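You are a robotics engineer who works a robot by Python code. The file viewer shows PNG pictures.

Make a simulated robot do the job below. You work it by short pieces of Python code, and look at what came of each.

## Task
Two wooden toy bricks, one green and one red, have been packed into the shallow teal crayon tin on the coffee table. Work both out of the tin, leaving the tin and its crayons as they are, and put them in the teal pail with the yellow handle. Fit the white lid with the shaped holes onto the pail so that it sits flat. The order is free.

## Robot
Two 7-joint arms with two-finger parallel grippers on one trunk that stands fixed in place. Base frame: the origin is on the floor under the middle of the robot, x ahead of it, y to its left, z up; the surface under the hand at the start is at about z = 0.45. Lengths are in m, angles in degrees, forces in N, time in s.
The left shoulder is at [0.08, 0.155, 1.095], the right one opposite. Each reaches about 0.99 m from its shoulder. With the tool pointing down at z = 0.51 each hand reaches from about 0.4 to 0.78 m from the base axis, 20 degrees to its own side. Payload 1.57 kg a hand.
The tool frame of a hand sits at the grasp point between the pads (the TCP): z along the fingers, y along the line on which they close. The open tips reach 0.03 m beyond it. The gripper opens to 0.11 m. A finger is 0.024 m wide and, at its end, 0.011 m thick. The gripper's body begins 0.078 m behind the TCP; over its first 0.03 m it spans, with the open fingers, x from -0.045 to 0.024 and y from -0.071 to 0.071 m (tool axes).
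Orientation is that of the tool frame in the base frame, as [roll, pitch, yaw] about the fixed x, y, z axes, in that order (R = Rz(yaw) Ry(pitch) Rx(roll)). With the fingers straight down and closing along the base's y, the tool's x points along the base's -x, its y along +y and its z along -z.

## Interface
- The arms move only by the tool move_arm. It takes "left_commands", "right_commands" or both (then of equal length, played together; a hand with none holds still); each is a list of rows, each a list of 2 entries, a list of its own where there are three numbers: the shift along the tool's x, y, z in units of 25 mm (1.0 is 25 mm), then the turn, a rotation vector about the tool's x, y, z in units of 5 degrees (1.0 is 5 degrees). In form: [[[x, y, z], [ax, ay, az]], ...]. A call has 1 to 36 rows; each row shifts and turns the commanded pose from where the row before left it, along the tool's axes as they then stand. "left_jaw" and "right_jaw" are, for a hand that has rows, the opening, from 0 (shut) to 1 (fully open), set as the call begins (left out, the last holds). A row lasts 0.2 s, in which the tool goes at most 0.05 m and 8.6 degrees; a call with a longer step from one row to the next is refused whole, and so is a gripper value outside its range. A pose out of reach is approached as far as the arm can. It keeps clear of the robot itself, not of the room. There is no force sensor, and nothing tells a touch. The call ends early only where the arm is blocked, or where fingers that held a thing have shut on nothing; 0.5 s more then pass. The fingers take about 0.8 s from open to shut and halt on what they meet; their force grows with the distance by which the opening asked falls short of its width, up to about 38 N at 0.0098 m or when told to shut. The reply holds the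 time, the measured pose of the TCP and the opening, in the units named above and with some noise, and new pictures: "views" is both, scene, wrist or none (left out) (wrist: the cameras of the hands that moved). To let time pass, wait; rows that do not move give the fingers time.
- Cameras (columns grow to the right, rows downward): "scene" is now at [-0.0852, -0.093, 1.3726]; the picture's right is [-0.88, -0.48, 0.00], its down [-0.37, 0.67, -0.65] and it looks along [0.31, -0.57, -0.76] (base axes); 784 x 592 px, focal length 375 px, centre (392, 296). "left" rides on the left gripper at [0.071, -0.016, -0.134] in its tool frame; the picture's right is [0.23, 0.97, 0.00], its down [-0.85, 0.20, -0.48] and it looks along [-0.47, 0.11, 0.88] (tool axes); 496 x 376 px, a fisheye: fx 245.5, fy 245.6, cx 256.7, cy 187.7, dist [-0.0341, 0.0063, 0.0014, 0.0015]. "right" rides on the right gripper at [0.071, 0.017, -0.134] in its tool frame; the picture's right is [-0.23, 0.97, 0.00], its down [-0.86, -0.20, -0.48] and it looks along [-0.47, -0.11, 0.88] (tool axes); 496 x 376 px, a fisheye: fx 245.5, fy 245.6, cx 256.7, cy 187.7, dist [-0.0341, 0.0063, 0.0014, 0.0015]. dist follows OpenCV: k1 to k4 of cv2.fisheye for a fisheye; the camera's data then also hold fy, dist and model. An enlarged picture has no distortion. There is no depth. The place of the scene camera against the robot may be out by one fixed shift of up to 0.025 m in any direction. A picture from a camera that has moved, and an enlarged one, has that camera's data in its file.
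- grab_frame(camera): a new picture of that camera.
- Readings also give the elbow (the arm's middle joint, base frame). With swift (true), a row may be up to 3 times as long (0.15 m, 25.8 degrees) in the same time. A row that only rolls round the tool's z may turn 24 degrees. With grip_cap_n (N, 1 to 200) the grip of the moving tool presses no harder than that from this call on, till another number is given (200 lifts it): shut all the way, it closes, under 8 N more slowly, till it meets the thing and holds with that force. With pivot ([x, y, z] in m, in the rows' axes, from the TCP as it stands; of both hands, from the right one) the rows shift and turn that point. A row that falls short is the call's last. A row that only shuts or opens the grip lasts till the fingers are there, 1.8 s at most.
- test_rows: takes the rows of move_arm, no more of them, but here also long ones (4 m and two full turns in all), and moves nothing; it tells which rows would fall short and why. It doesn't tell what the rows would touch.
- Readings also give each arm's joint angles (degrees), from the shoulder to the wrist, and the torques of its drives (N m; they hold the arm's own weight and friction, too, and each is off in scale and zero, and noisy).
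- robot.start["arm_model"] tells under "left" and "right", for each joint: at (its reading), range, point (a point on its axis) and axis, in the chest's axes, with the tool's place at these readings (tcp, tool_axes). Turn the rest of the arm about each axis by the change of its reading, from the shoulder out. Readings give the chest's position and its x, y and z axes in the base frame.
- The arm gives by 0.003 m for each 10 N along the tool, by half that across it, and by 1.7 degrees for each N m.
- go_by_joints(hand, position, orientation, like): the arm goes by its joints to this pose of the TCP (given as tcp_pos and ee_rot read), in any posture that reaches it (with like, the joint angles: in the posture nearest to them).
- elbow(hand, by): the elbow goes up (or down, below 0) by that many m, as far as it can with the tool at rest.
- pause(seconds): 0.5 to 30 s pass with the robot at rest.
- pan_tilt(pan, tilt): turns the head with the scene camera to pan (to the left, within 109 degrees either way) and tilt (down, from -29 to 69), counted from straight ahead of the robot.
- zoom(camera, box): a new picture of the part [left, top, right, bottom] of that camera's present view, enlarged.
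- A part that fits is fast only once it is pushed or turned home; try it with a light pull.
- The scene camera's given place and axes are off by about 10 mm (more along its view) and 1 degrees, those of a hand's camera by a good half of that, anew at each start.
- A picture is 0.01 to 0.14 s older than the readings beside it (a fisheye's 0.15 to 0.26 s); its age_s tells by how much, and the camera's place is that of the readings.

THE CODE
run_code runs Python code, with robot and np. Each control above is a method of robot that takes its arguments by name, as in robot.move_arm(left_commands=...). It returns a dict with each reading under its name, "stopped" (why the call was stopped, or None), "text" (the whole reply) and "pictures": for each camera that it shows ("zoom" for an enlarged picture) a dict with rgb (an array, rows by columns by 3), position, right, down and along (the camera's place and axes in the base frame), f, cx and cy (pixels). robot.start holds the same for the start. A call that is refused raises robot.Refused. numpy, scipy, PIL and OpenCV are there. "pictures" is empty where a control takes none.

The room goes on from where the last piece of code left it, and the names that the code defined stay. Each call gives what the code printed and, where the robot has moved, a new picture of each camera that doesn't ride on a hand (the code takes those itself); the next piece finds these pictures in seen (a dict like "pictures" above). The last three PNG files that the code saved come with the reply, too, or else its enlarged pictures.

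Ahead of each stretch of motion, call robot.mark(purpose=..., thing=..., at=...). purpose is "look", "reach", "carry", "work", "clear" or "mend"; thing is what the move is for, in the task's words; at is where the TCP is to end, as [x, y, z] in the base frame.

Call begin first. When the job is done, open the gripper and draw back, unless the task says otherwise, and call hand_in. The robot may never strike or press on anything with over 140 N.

Request:
begin()

```text
The code runs in /workdir/runs/start0.
t: 0.0
left_tcp_pos: [0.6313, -0.0695, 0.8376]
left_ee_rot: [179.9, -0.1, 179.9]
left_opening: 0.1098
left_joint angles: [-24.8, 54.8, -5.0, 86.8, -6.7, 42.0, 26.9]
left_joint torques: [-4.61, -23.32, -0.34, -5.19, -0.11, 0.22, 0.34]
left_elbow: [0.3909, 0.0483, 1.3086]
right_tcp_pos: [0.4699, -0.4847, 0.8134]
right_ee_rot: [179.9, 0.0, -180.0]
right_opening: 0.11
right_joint angles: [56.3, 41.6, 21.0, 106.1, -38.8, 34.2, -8.5]
right_joint torques: [-2.25, -19.92, 2.55, -6.26, 0.02, 0.05, -0.06]
right_elbow: [0.252, -0.4268, 1.3241]
chest position: [0.0836, -0.0022, 1.0994]
chest axes: [[1.0, 0.0, -0.0034], [0.0, 1.0, 0.0016], [0.0034, -0.0016, 1.0]]
head pan, tilt: [-61.1, 49.3]
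at 0 s; pictures: scene
```

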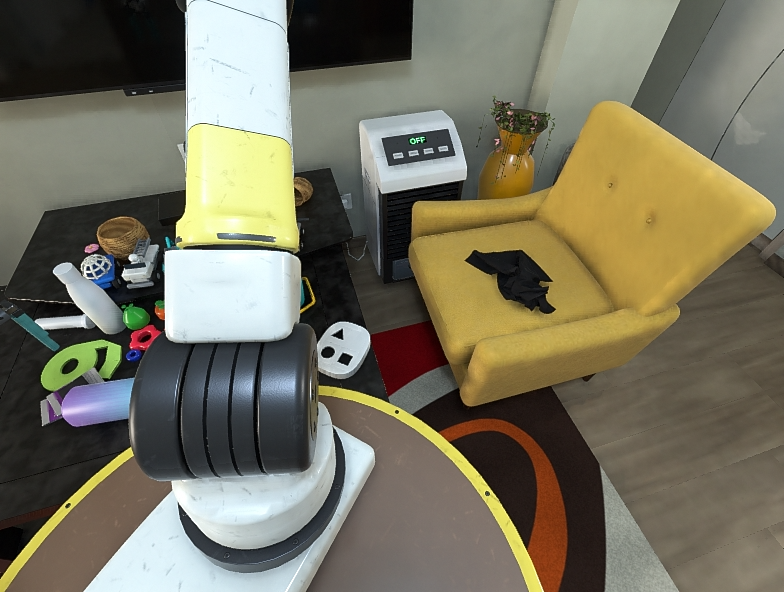

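```python
from PIL import Image
import json
print(robot.start.keys())
print(robot.start['arm_model'])
def save(p,name):
    Image.fromarray(p['rgb']).save(name)
for c in ['left','right']:
    r=robot.grab_frame(camera=c)
    p=r['pictures'][c]
    print({k:v for k,v in p.items() if k!='rgb'})
    Image.fromarray(p['rgb']).resize((992,752),Image.LANCZOS).save(c+'.png')
print([m for m in dir(robot) if not m.startswith('_')])
```

```text
dict_keys(['stopped', 'text', 't', 'left_tcp_pos', 'left_ee_rot', 'left_opening', 'left_joint angles', 'left_joint torques', 'left_elbow', 'right_tcp_pos', 'right_ee_rot', 'right_opening', 'right_joint angles', 'right_joint torques', 'right_elbow', 'chest position', 'chest axes', 'head pan, tilt', 'pictures', 'arm_model'])
{'left': {'at': [-24.79, 54.77, -4.96, 86.77, -6.69, 42.04, 26.91], 'range': [[-129.0, 129.0], [-84.0, 118.0], [-147.0, 147.0], [2.0, 147.0], [-164.0, 164.0], [-115.0, 115.0], [-172.0, 172.0]], 'point': [[-0.0032, 0.1326, -0.1529], [-0.0037, 0.1567, -0.0049], [0.0833, 0.1279, 0.0689], [0.3079, 0.0493, 0.2112], [0.402, 0.0066, 0.1548], [0.5443, -0.0655, -0.0199], [0.5447, -0.0656, -0.0899]], 'axis': [[-0.0034, 0.1609, 0.987], [0.4199, 0.896, -0.1446], [-0.7394, 0.2453, -0.627], [0.3728, 0.9246, -0.0779], [-0.6014, 0.3047, 0.7385], [0.4526, 0.8917, 0.0006], [-0.0058, 0.0022, 1.0]], 'slides': [False, False, False, False, False, False, False], 'tcp': [0.5457, -0.066, -0.2629], 'tool_axes': [[-1.0, 0.0, -0.0058], [0.0, 1.0, -0.0022], [0.0058, -0.0022, -1.0]]}, 'right': {'at': [56.34, 41.58, 21.04, 106.05, -38.82, 34.16, -8.54], 'range': [[-129.0, 129.0], [-84.0, 118.0], [-147.0, 147.0], [2.0, 147.0], [-164.0, 164.0], [-115.0, 115.0], [-172.0, 172.0]], 'point': [[-0.0032, -0.1296, -0.1525], [-0.0037, -0.1532, -0.0044], [0.0393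, -0.2313, 0.0725], [0.1662, -0.4242, 0.2259], [0.2494, -0.4612, 0.1512], [0.3819, -0.4814, -0.0436], [0.3823, -0.4815, -0.1136]], 'axis': [[0.0034, 0.1577, -0.9875], [0.832, 0.5474, 0.0903], [0.3656, -0.6634, 0.6528], [0.6267, 0.6941, 0.3543], [0.5602, -0.0852, -0.8239], [0.1487, 0.9889, -0.0012], [0.006, -0.0021, -1.0]], 'slides': [False, False, False, False, False, False, False], 'tcp': [0.3834, -0.4819, -0.2866], 'tool_axes': [[-1.0, 0.0002, -0.006], [0.0002, 1.0, -0.0021], [0.006, -0.0021, -1.0]]}}
{'position': array([ 0.5611, -0.0845,  0.9701]), 'right': array([-2.274e-01,  9.739e-01,  3.000e-04]), 'down': array([0.8551, 0.1995, 0.4784]), 'along': array([ 0.4658,  0.1091, -0.8782]), 'f': 245.5, 'cx': 256.7, 'cy': 187.7, 'fy': 245.6, 'dist': array([-0.0341,  0.0063,  0.0014,  0.0015]), 'model': 'fisheye', 'age_s': 0.218}
{'position': array([ 0.3989, -0.4675,  0.9472]), 'right': array([0.2267, 0.974 , 0.    ]), 'down': array([ 0.8555, -0.1991,  0.478 ]), 'along': array([ 0.4656, -0.1083, -0.8784]), 'f': 245.5, 'cx': 256.7, 'cy': 187.7, 'fy': 245.6, 'dist': array([-0.0341,  0.0063,  0.0014,  0.0015]), 'model': 'fisheye', 'age_s': 0.231}
['Refused', 'start']
at 0 s; pictures: left.png, right.png
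```

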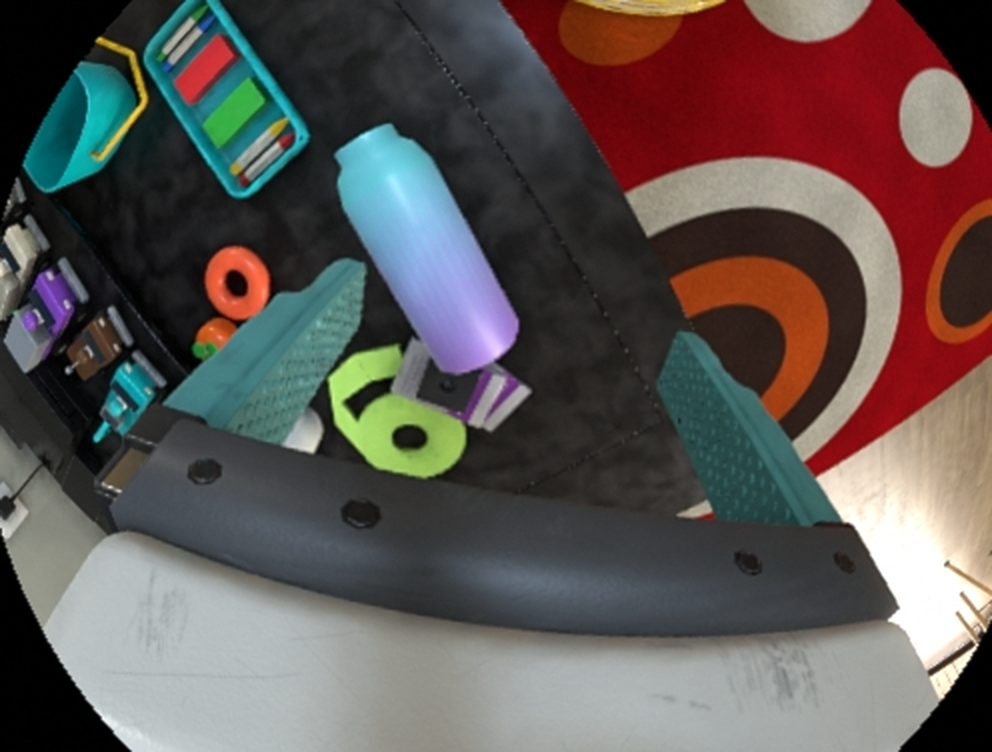

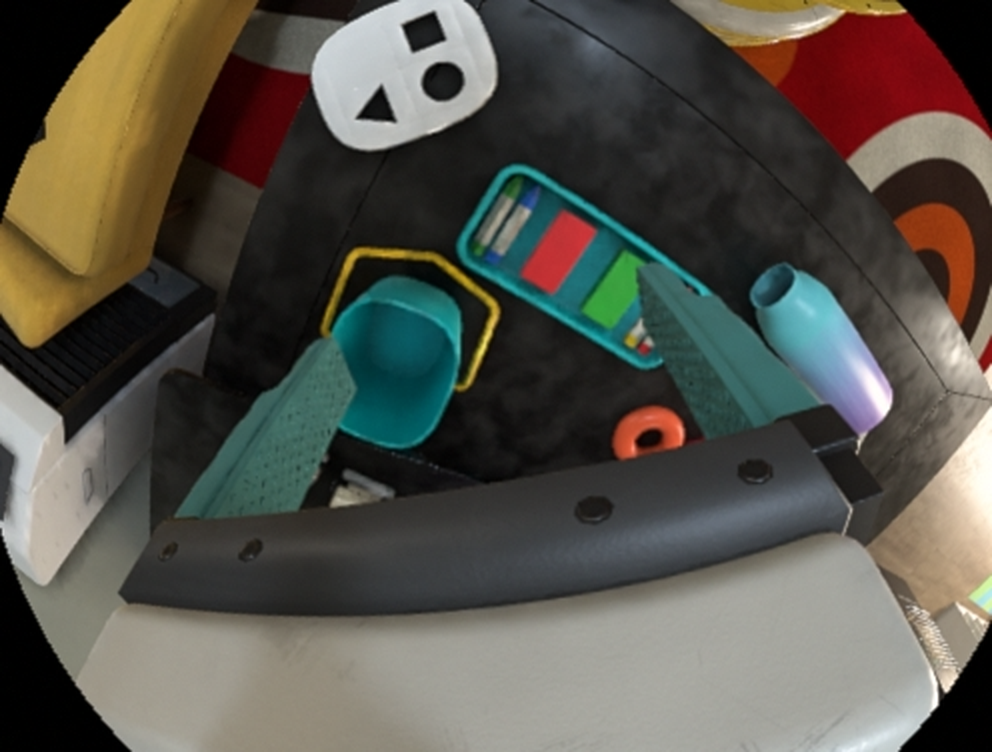

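```python
def zoom(c,box,name=None):
    r=robot.zoom(camera=c,box=box)
    p=r['pictures']['zoom']
    if name: save(p,name)
    return p
zr_tin=zoom('right',[215,65,375,200],'a.png')
print({k:v for k,v in zr_tin.items() if k!='rgb'},zr_tin['rgb'].shape)
zl_tin=zoom('left',[50,0,180,110],'b.png')
print({k:v for k,v in zl_tin.items() if k!='rgb'},zl_tin['rgb'].shape)
zr_pail=zoom('right',[145,110,265,235],'c.png')
```

```text
{'position': array([ 0.3989, -0.4675,  0.9472]), 'right': array([0.2267, 0.974 , 0.    ]), 'down': array([ 0.8555, -0.1991,  0.478 ]), 'along': array([ 0.4656, -0.1083, -0.8784]), 'f': 635.6, 'cx': 120.3, 'cy': 425.1, 'age_s': 0.231} (496, 496, 3)
{'position': array([ 0.5611, -0.0845,  0.9701]), 'right': array([-2.274e-01,  9.739e-01,  3.000e-04]), 'down': array([0.8551, 0.1995, 0.4784]), 'along': array([ 0.4658,  0.1091, -0.8782]), 'f': 274.5, 'cx': 588.4, 'cy': 588.4, 'age_s': 0.218} (496, 496, 3)
at 0 s; pictures: a.png, b.png, c.png
```

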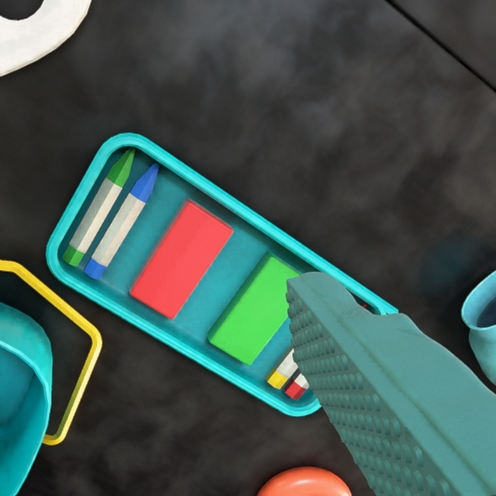

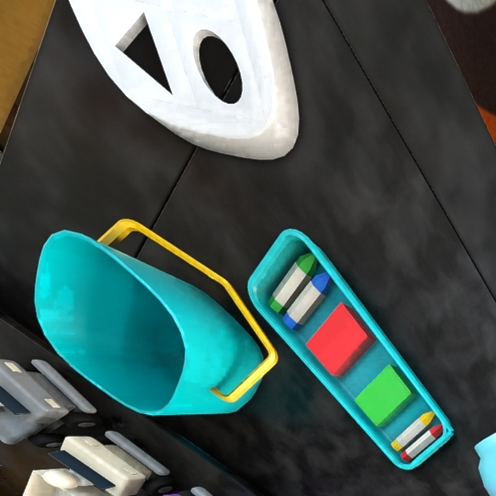

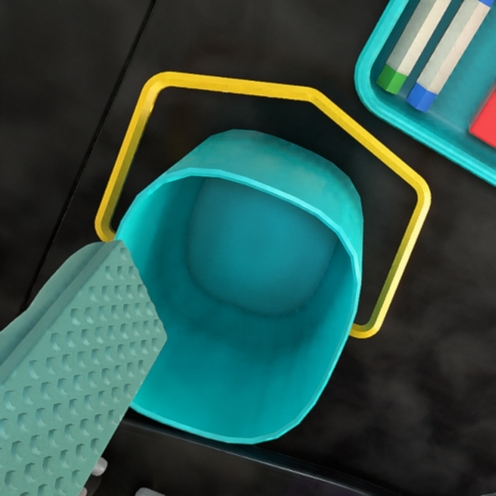

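```python
import cv2
from scipy.spatial.transform import Rotation as Rot
def ray(p,u,v):
    if p.get('model')=='fisheye':
        K=np.array([[p['f'],0,p['cx']],[0,p['fy'],p['cy']],[0,0,1]])
        xy=cv2.fisheye.undistortPoints(np.array([[[u,v]]],float),K,np.array(p['dist']))[0,0]
    else: xy=[(u-p['cx'])/p['f'],(v-p['cy'])/p['f']]
    d=xy[0]*np.array(p['right'])+xy[1]*np.array(p['down'])+np.array(p['along'])
    return np.array(p['position']),d/np.linalg.norm(d)
def onz(p,u,v,z):
    o,d=ray(p,u,v); return o+d*(z-o[2])/d[2]
def tri(*obs):
    A=np.zeros((3,3));b=np.zeros(3);rs=[]
    for p,u,v in obs:
        o,d=ray(p,u,v);M=np.eye(3)-np.outer(d,d);A+=M;b+=M@o;rs.append((M,o))
    x=np.linalg.solve(A,b)
    return x,[round(float(np.linalg.norm(M@(x-o))),4) for M,o in rs]
def proj(p,X):
    X=np.atleast_2d(X)-np.array(p['position'])
    c=np.stack([X@np.array(p['right']),X@np.array(p['down']),X@np.array(p['along'])],1)
    if p.get('model')=='fisheye':
        K=np.array([[p['f'],0,p['cx']],[0,p['fy'],p['cy']],[0,0,1]])
        return cv2.fisheye.projectPoints(c[None].astype(float),np.zeros(3),np.zeros(3),K,np.array(p['dist']))[0][0]
    return np.stack([p['cx']+p['f']*c[:,0]/c[:,2],p['cy']+p['f']*c[:,1]/c[:,2]],1)
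def up(p,name,k=2):
    im=Image.fromarray(p['rgb']); im.resize((im.width*k,im.height*k),Image.LANCZOS).save(name)
np.set_printoptions(precision=4,suppress=True)
z1=zoom('right',[225,75,355,190]); up(z1,'a.png')
z2=zoom('left',[72,0,158,100]); up(z2,'b.png')
z3=zoom('right',[150,0,255,80]); up(z3,'c.png')
for p in (z1,z2,z3): print(p['f'],p['cx'],p['cy'],p['rgb'].shape)
for a,b in [((190,200),(343,303)),((233,229),(368,336)),((171,319),(334,378)),((130,292),(307,344)),((209,338),(355,399)),((249,364),(381,426)),((269,254),(390,364))]:
    print(tri((zr_tin,*a),(zl_tin,*b)))
```

```text
817.0 115.3 462.0 (496, 496, 3)
493.7 700.8 693.6 (496, 496, 3)
799.2 499.3 873.6 (496, 496, 3)
(array([ 0.4827, -0.4357,  0.4723]), [0.0013, 0.0013])
(array([ 0.51  , -0.4088,  0.4717]), [0.0011, 0.0011])
(array([ 0.5695, -0.4662,  0.4678]), [0.0001, 0.0001])
(array([ 0.5383, -0.4921,  0.4727]), [0.0012, 0.0012])
(array([ 0.5903, -0.4395,  0.4699]), [0.0007, 0.0007])
(array([ 0.6206, -0.4102,  0.4645]), [0.0024, 0.0024])
(array([ 0.5349, -0.3847,  0.4682]), [0.0012, 0.0012])
at 0 s; pictures: a.png, b.png, c.png
```

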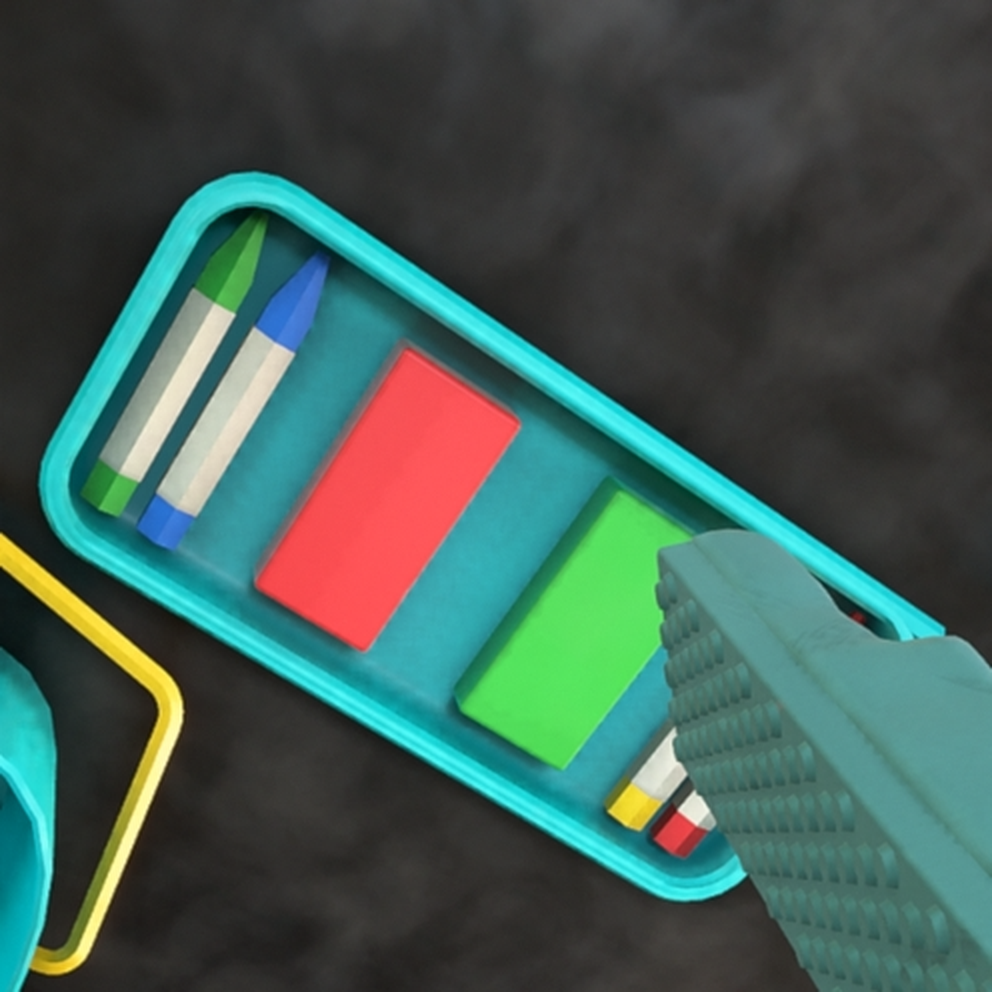

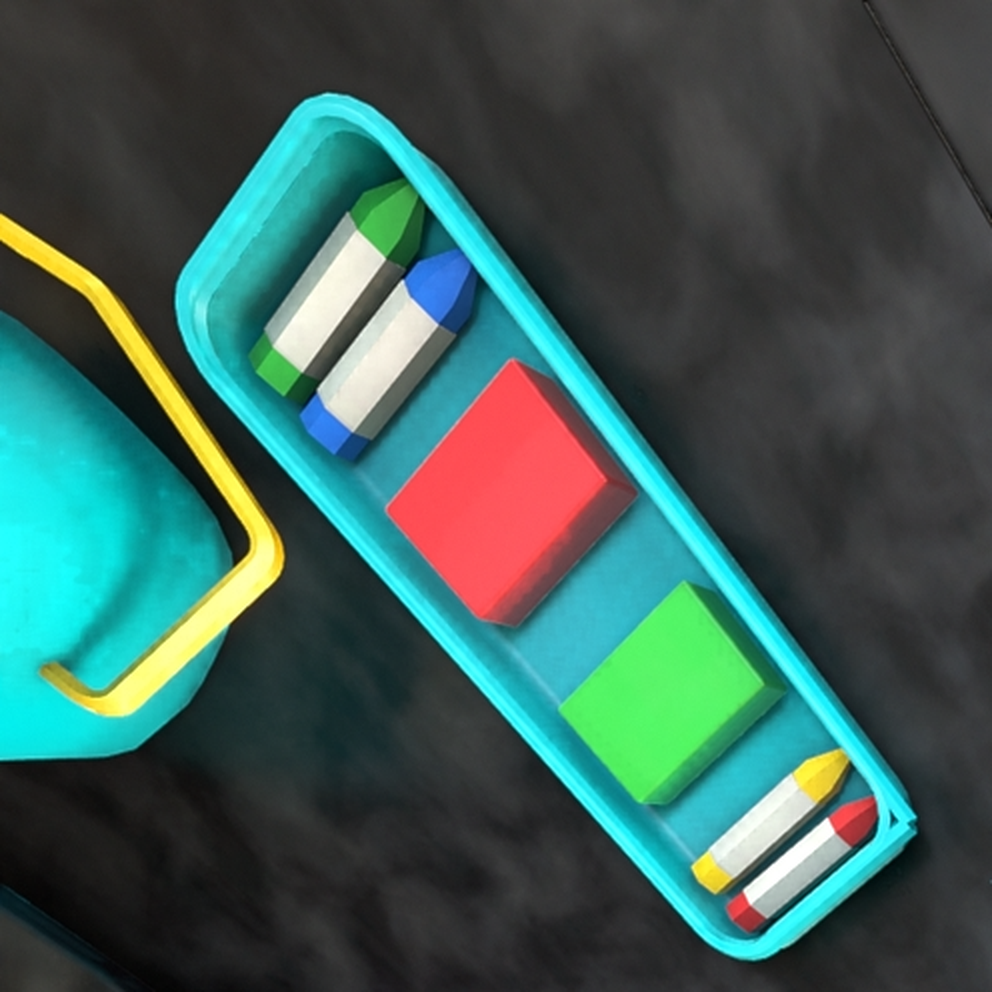

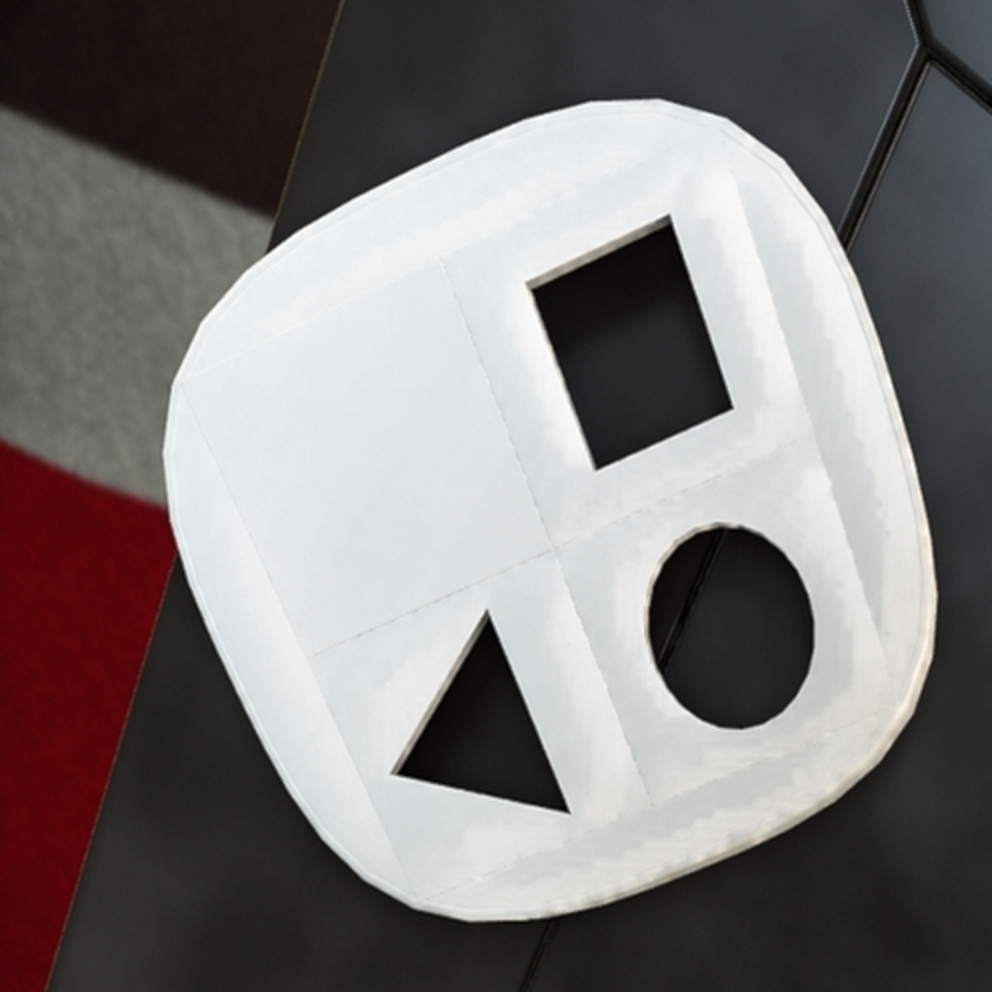

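```python
zs_lid=zoom('scene',[305,312,385,387]); up(zs_lid,'a.png',1)
print({k:v for k,v in zs_lid.items() if k!='rgb'},zs_lid['rgb'].shape)
zl_pail=zoom('left',[8,15,80,100]); up(zl_pail,'b.png')
zl_lid=zoom('left',[60,0,200,60]); up(zl_lid,'c.png')
for p in (zl_pail,zl_lid): print(p['f'],p['cx'],p['cy'],p['rgb'].shape)
```

```text
{'position': array([-0.0852, -0.093 ,  1.3726]), 'right': array([-0.8755, -0.4832,  0.0022]), 'down': array([-0.3687,  0.6651, -0.6494]), 'along': array([ 0.3123, -0.5694, -0.7604]), 'f': 2959.8, 'cx': 763.0, 'cy': -126.3, 'age_s': 0.041} (592, 784, 3)
297.2 637.1 637.1 (496, 496, 3)
263.7 565.2 565.2 (496, 496, 3)
at 0 s; pictures: a.png, b.png, c.png
```

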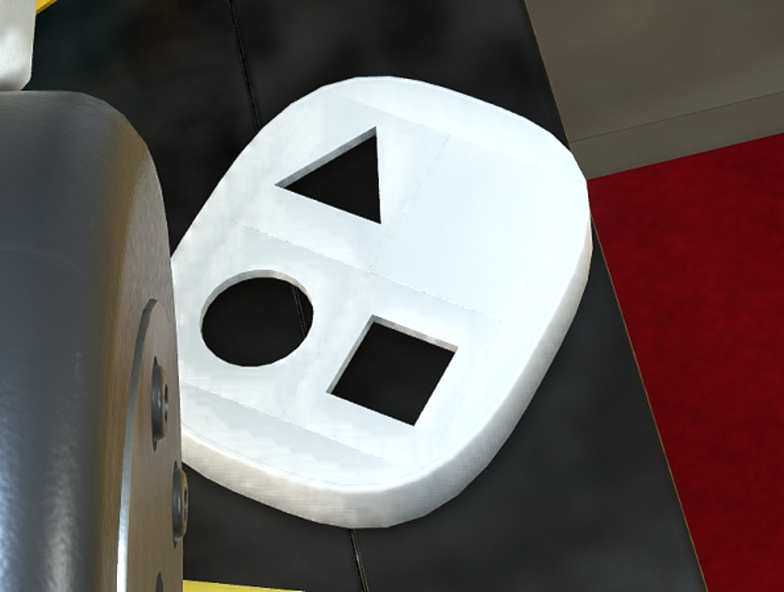

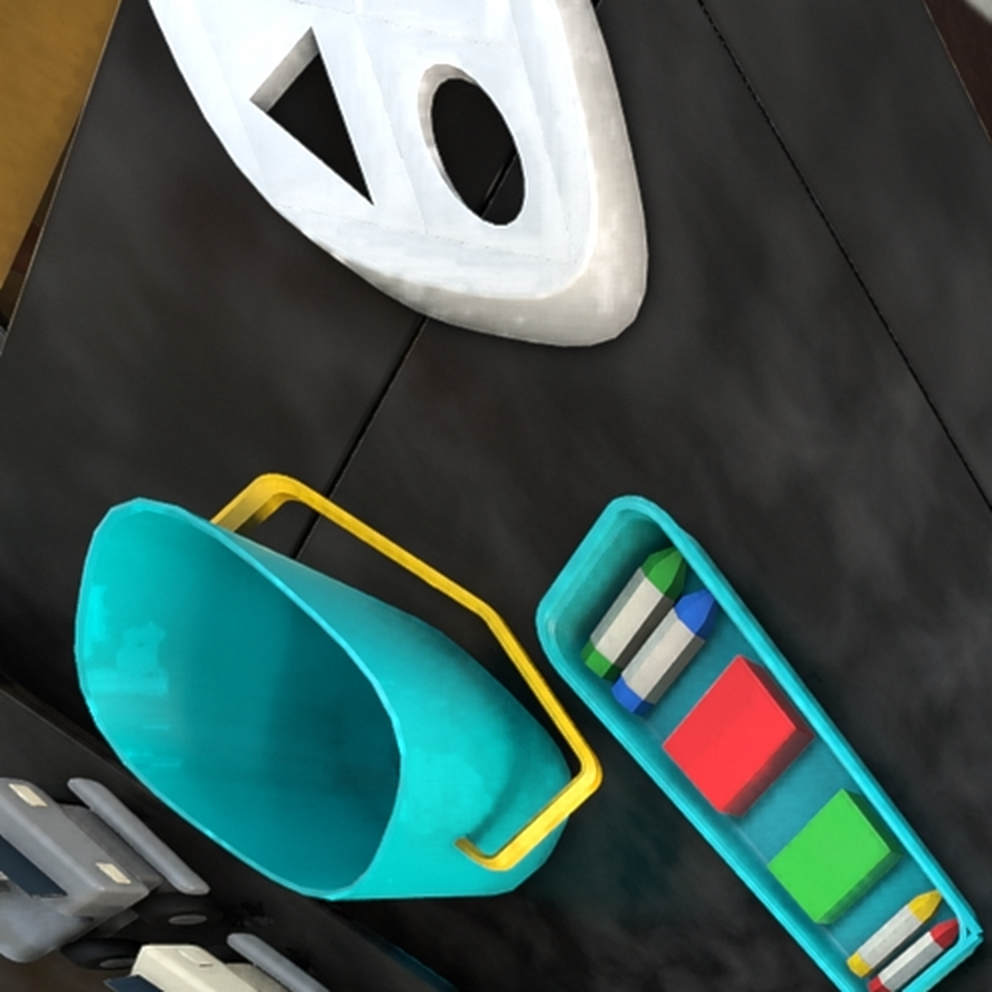

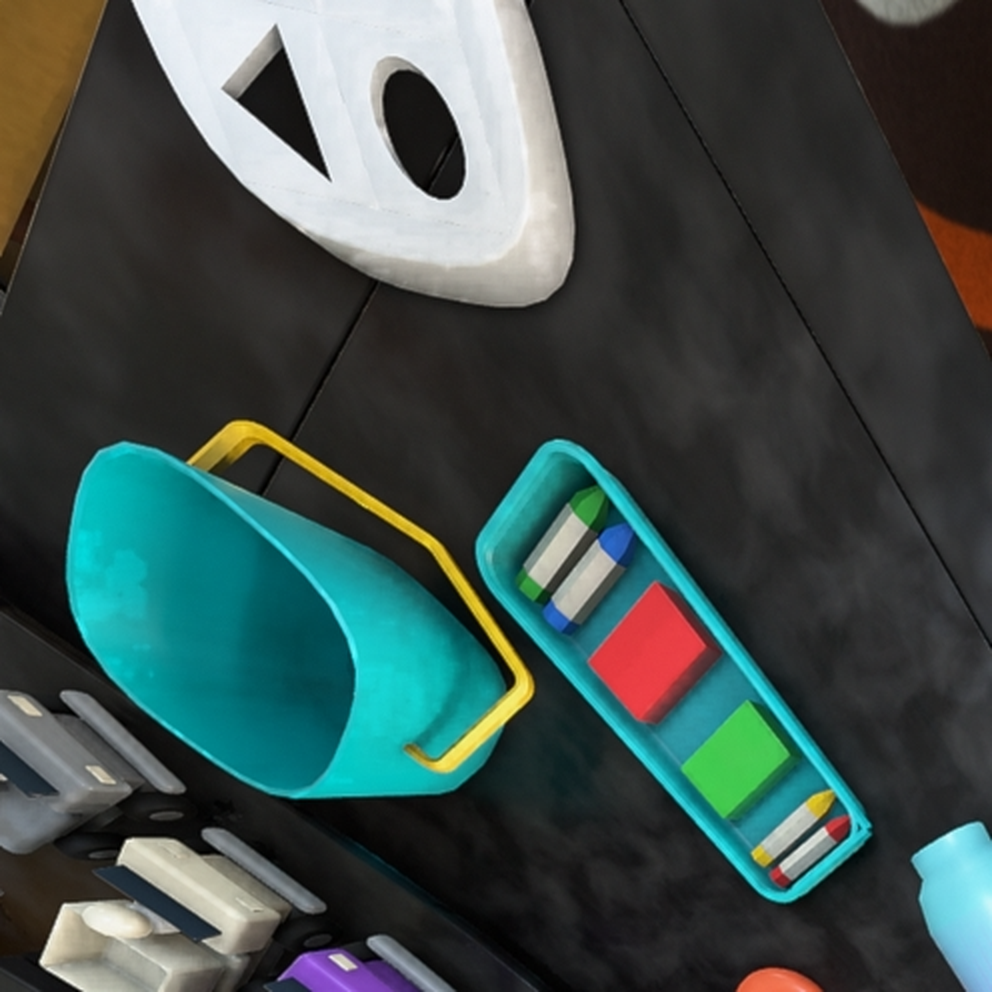

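```python
h=lambda u,v:((u+0.5)/2-0.5,(v+0.5)/2-0.5)
T=[((487,609),(312,27),(381,223)),((391,773),(249,98),(376,127)),((570,813),(373,205),(275,184))]
for a,b,c in T:
    print(tri((z3,*h(*a)),(zl_pail,*h(*b))), tri((z3,*h(*a)),(zs_lid,*c)))
def rect(p,c,z,half=0.1,n=800,grid=0.02):
    # top view: image up = +x, image left = +y
    s=2*half/n
    ii,jj=np.meshgrid(np.arange(n),np.arange(n),indexing='ij')
    X=np.stack([c[0]+half-(ii+.5)*s,c[1]+half-(jj+.5)*s,np.full(ii.shape,z)],-1).reshape(-1,3)
    uv=proj(p,X).reshape(n,n,2).astype(np.float32)
    im=cv2.remap(np.ascontiguousarray(p['rgb']),uv[...,0],uv[...,1],cv2.INTER_CUBIC)
    if grid:
        ov=im.copy()
        for x in np.arange(np.ceil((c[0]-half)/grid)*grid,c[0]+half,grid):
            i=int((c[0]+half-x)/s); cv2.line(ov,(0,i),(n,i),(255,255,0),1); cv2.putText(im,'%.2f'%x,(2,i-2),0,0.45,(255,120,0),1);cv2.putText(ov,'%.2f'%x,(2,i-2),0,0.45,(255,120,0),1)
        for y in np.arange(np.ceil((c[1]-half)/grid)*grid,c[1]+half,grid):
            j=int((c[1]+half-y)/s); cv2.line(ov,(j,0),(j,n),(255,255,0),1); cv2.putText(im,'%.2f'%y,(j+2,12),0,0.45,(255,120,0),1);cv2.putText(ov,'%.2f'%y,(j+2,12),0,0.45,(255,120,0),1)
        im=cv2.addWeighted(im,0.7,ov,0.3,0)
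    return im
Image.fromarray(rect(z3,(0.32,-0.56),0.47)).save('a.png')
# pail handle points
for a,b in [((313,93),(487,607)),((424,192),(595,775)),((157,78),(272,481)),((370,332),(497,862))]:
    print(tri((zr_pail,*a),(zl_pail,*h(*b))))
ims=[]
for z in (0.57,0.585,0.60):
    ims.append(np.vstack([rect(zr_pail,(0.56,-0.62),z,0.12,480),rect(zl_pail,(0.56,-0.62),z,0.12,480)]))
Image.fromarray(np.hstack(ims)).save('b.png')
Image.fromarray(rect(z1,(0.55,-0.43),0.471,0.16,960)).save('c.png')
```

```text
(array([ 0.3147, -0.5727,  0.4836]), [0.002, 0.002]) (array([ 0.3204, -0.564 ,  0.4759]), [0.0119, 0.0119])
(array([ 0.3409, -0.6081,  0.4847]), [0.0019, 0.0019]) (array([ 0.3464, -0.5995,  0.476 ]), [0.0123, 0.0123])
(array([ 0.3591, -0.5682,  0.4836]), [0.0017, 0.0017]) (array([ 0.365 , -0.5606,  0.4727]), [0.0117, 0.0117])
(array([ 0.4963, -0.5681,  0.4842]), [0.0018, 0.0018])
(array([ 0.5637, -0.5243,  0.4897]), [0.0, 0.0])
(array([ 0.4699, -0.641 ,  0.5005]), [0.0008, 0.0008])
(array([ 0.6254, -0.5699,  0.5206]), [0.0015, 0.0015])
at 0 s; pictures: a.png, b.png, c.png
```

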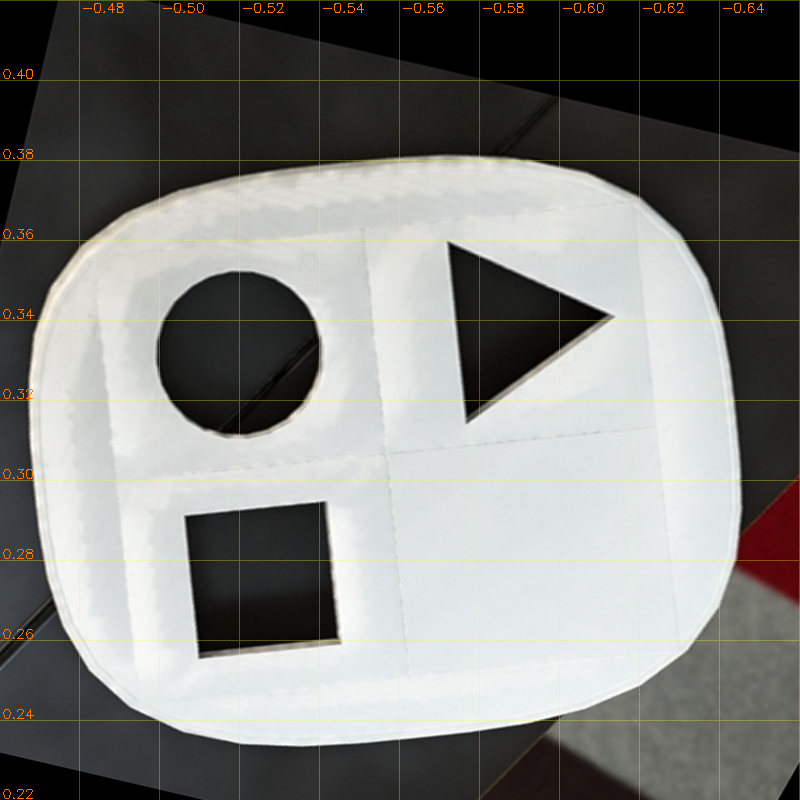

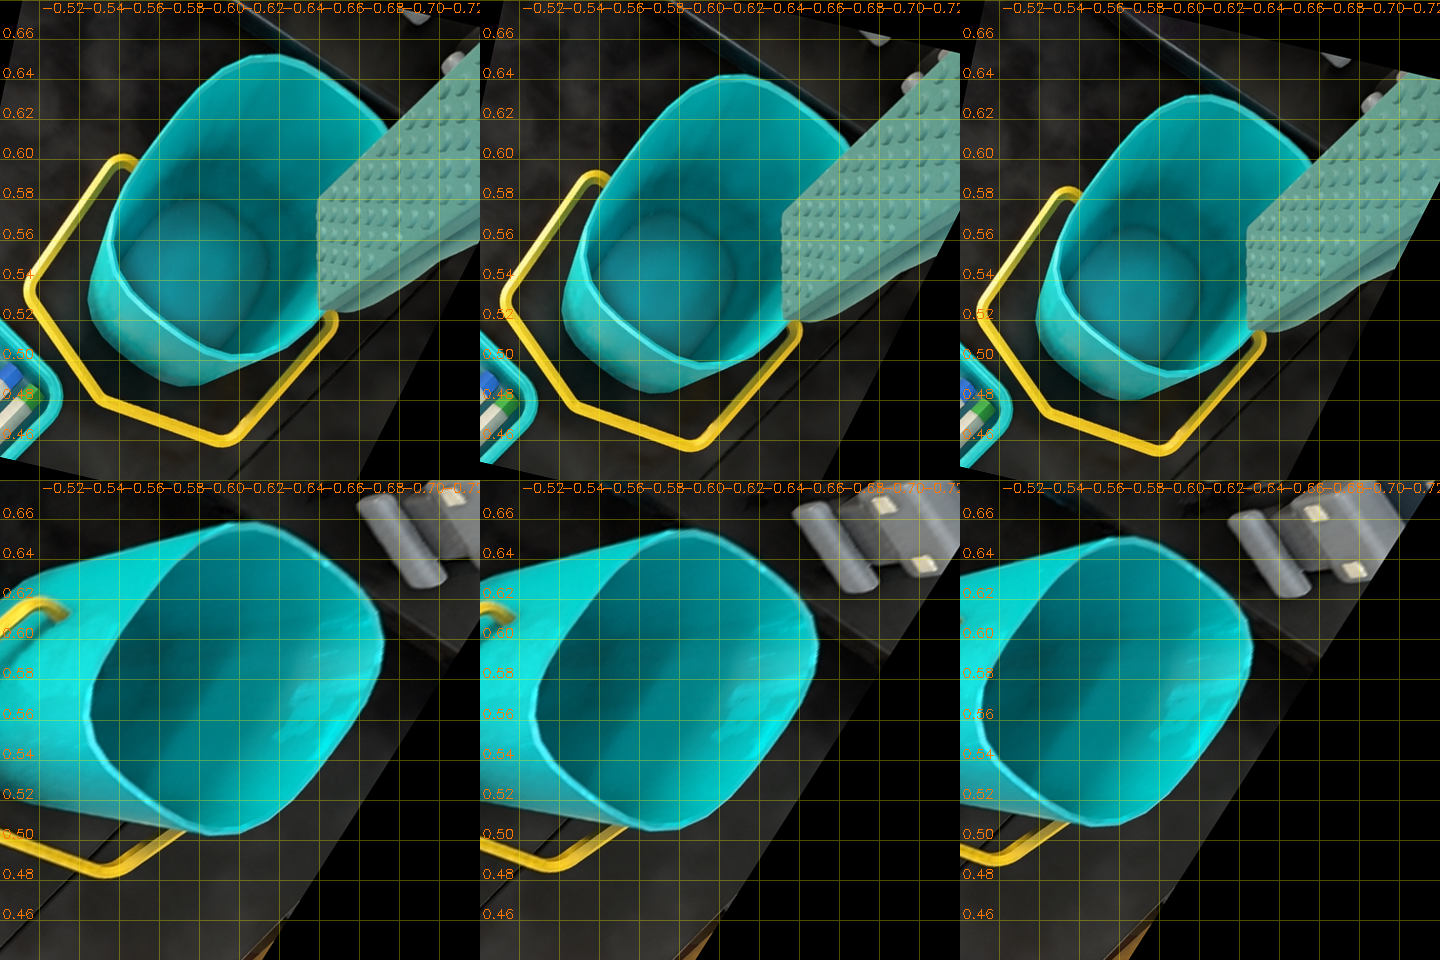

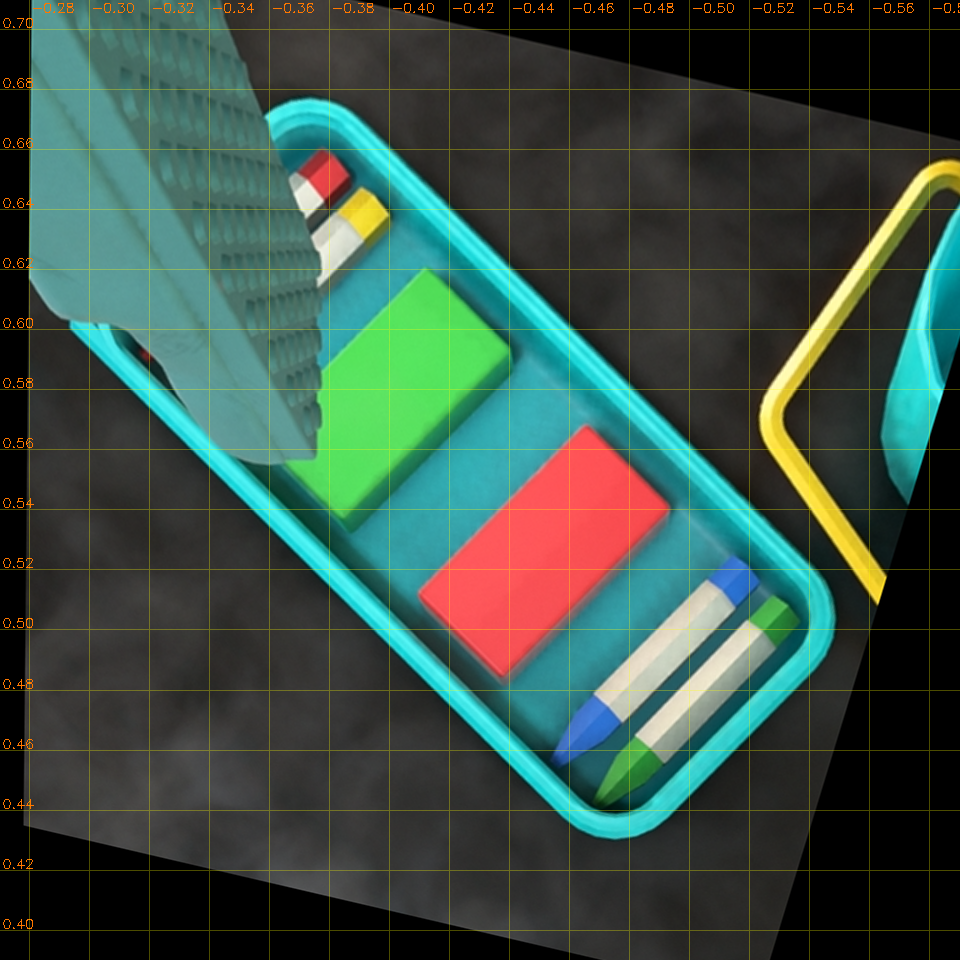

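```python
state=dict(robot.start)
def pose(s=None,hand='right'):
    s=s or state
    return np.array(s[hand+'_tcp_pos']),Rot.from_euler('xyz',s[hand+'_ee_rot'],degrees=True)
def ori(yang,tilt=0):
    # yang: heading of tool y in the base; tilt>0: fingers lean toward tool -x
    a=np.radians(yang); y=np.array([np.cos(a),np.sin(a),0]); z=np.array([0,0,-1.]); x=np.cross(y,z)
    return Rot.from_matrix(np.stack([x,y,z],1))*Rot.from_euler('y',-tilt,degrees=True)
def rows_from(p0,R0,poses):
    rows=[]
    for p,R in poses:
        rows.append([(R0.inv().apply(np.array(p)-p0)/0.025).tolist(),(np.degrees((R0.inv()*R).as_rotvec())/5).tolist()])
        p0,R0=np.array(p),R
    return rows
p0,R0=pose()
print(ori(45,15).as_matrix())
for t in (0,8,11,14,17):
    r=robot.test_rows(right_commands=rows_from(p0,R0,[((0.526,-0.451,0.56),ori(45,t)),((0.526,-0.451,0.488),ori(45,t)),((0.526,-0.451,0.62),ori(45,t)),((0.57,-0.624,0.62),ori(55,t)),((0.57,-0.624,0.49),ori(55,t))]))
    print(t,r['text'])
zf=zoom('right',[70,120,430,280]); up(zf,'a.png')
```

```text
[[-0.683   0.7071  0.183 ]
 [ 0.683   0.7071 -0.183 ]
 [-0.2588  0.     -0.9659]]
0 right hand would fall short: row 5 (row 5: the arm is stretched; short by 0.046 m and 0.0 degrees; no clear posture reaches the last pose from here; it does with the tool turned by [-17.0, -25.0, 0.0] degrees about the base axes)
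8 every row is in reach
11 every row is in reach
14 every row is in reach
17 every row is in reach
at 0 s; pictures: scene, a.png
```

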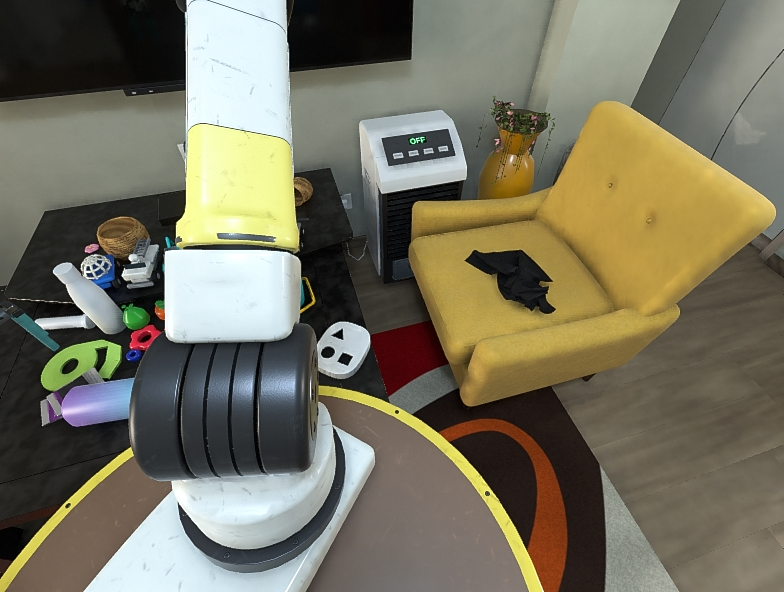

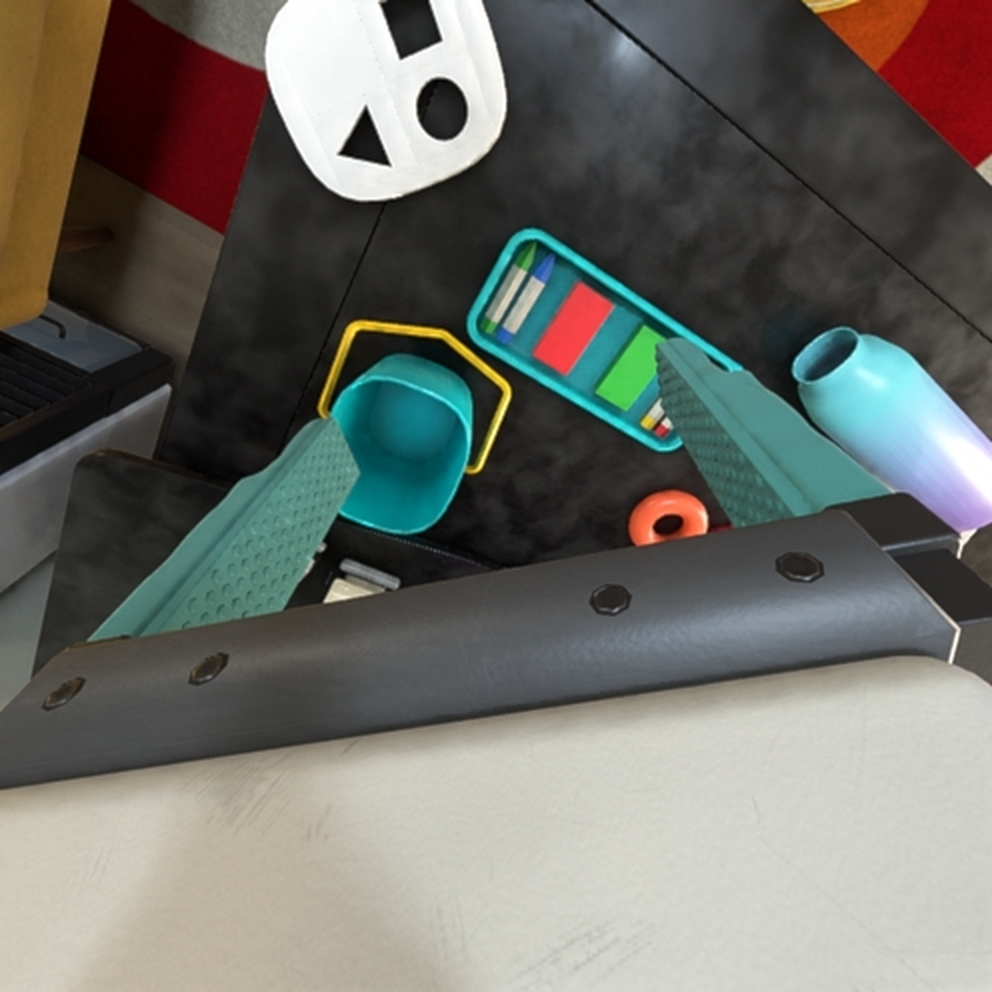

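```python
from scipy.interpolate import CubicSpline, PchipInterpolator
from scipy.spatial.transform import Slerp
zf0a=zoom('right',[135,150,205,220]); zf0b=zoom('right',[300,115,370,185])
s0=robot.grab_frame(camera='right'); f0=s0['pictures']['right']
print(s0['text'])
cmd=[np.array([0.47,-0.4845,0.8133]),ori(90,0)]
def path(way,blend=0.03,vmax=0.04,amax=0.014,wmax=7.5,endv=None):
    # way: list of (p,R); rounded corners, eased speed; returns poses per row
    P=[cmd[0]]+[np.array(w[0],float) for w in way]; Rs=[cmd[1]]+[w[1] for w in way]
    L=[max(np.linalg.norm(P[i+1]-P[i]),np.degrees((Rs[i].inv()*Rs[i+1]).magnitude())/wmax*vmax,1e-5) for i in range(len(P)-1)]
    S=np.r_[0,np.cumsum(L)]
    V=np.array([np.r_[P[i],(Rs[0].inv()*Rs[i]).as_rotvec()] for i in range(len(P))])
    lin=lambda s:np.array([np.interp(s,S,V[:,k]) for k in range(6)])
    def at(s):
        for i in range(1,len(P)-1):
            b=min(blend,L[i-1]/2,L[i]/2)
            if abs(s-S[i])<b:
                t=(s-S[i]+b)/(2*b)
                return (1-t)**2*lin(S[i]-b)+2*t*(1-t)*V[i]+t*t*lin(S[i]+b)
        return lin(s)
    D=S[-1]; v=min(vmax,np.sqrt(D*amax)); ta=v/amax; T=D/v+ta; n=max(1,int(np.ceil(T)))
    out=[]
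    for k in range(1,n+1):
        t=T*k/n
        s=0.5*amax*t*t if t<ta else (D-0.5*amax*(T-t)**2 if t>T-ta else 0.5*amax*ta*ta+v*(t-ta))
        q=at(s); out.append((q[:3],Rs[0]*Rot.from_rotvec(q[3:])))
    return out
def report(r):
    global state
    state=r
    p,R=pose(r)
    print('t',r['t'],'stopped',r['stopped'],'tcp',p,'err mm',np.round((p-cmd[0])*1000,1),'rot err',np.round(np.degrees((R*cmd[1].inv()).as_rotvec()),2),'open',r['right_opening'])
    print('   q',r['right_joint angles'],'tau',r['right_joint torques'])
def go(way,jaw=None,cap=None,**k):
    ps=path(way,**k); rows=rows_from(cmd[0],cmd[1],ps)
    t=robot.test_rows(right_commands=rows)['text']
    if 'every row' not in t: raise Exception(t)
    a={}
    if jaw is not None: a['right_jaw']=jaw/0.11
    if cap is not None: a['grip_cap_n']=cap
    r=robot.move_arm(right_commands=rows,**a)
    cmd[0],cmd[1]=ps[-1]
    report(r); return r
def grip(jaw,cap=None):
    a={} if cap is None else {'grip_cap_n':cap}
    r=robot.move_arm(right_commands=[[[0,0,0],[0,0,0]]],right_jaw=jaw/0.11,**a); report(r); return r
def zoom_at(c,X,half,name=None,k=2):
    f=robot.grab_frame(camera=c)['pictures'][c]
    u,v=proj(f,X)[0]; H,W=f['rgb'].shape[:2]
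    p=zoom(c,[int(max(0,u-half)),int(max(0,v-half)),int(min(W,u+half)),int(min(H,v+half))])
    if name: up(p,name,k)
    return p
Rb=ori(45,10)
pre=np.array([0.521,-0.446,0.60])
robot.mark(purpose='reach',thing='red brick',at=[0.523,-0.448,0.488])
r=go([(pre,Rb)],jaw=0.051)
f1=robot.grab_frame(camera='right')['pictures']['right']; up(f1,'a.png')
z1_tin=zoom_at('right',(0.55,-0.425,0.47),105,'b.png')
```

```text
taken
t 2.8 stopped None tcp [ 0.5182 -0.4437  0.5998] err mm [-2.8  2.3 -0.2] rot err [0.   0.28 0.17] open 0.0507
   q [27.7, 68.4, -10.9, 97.5, -26.1, 0.0, 39.9] tau [-3.08, -23.01, -1.87, -3.14, 0.08, -0.17, 0.05]
at 3 s; pictures: scene, a.png, b.png
```

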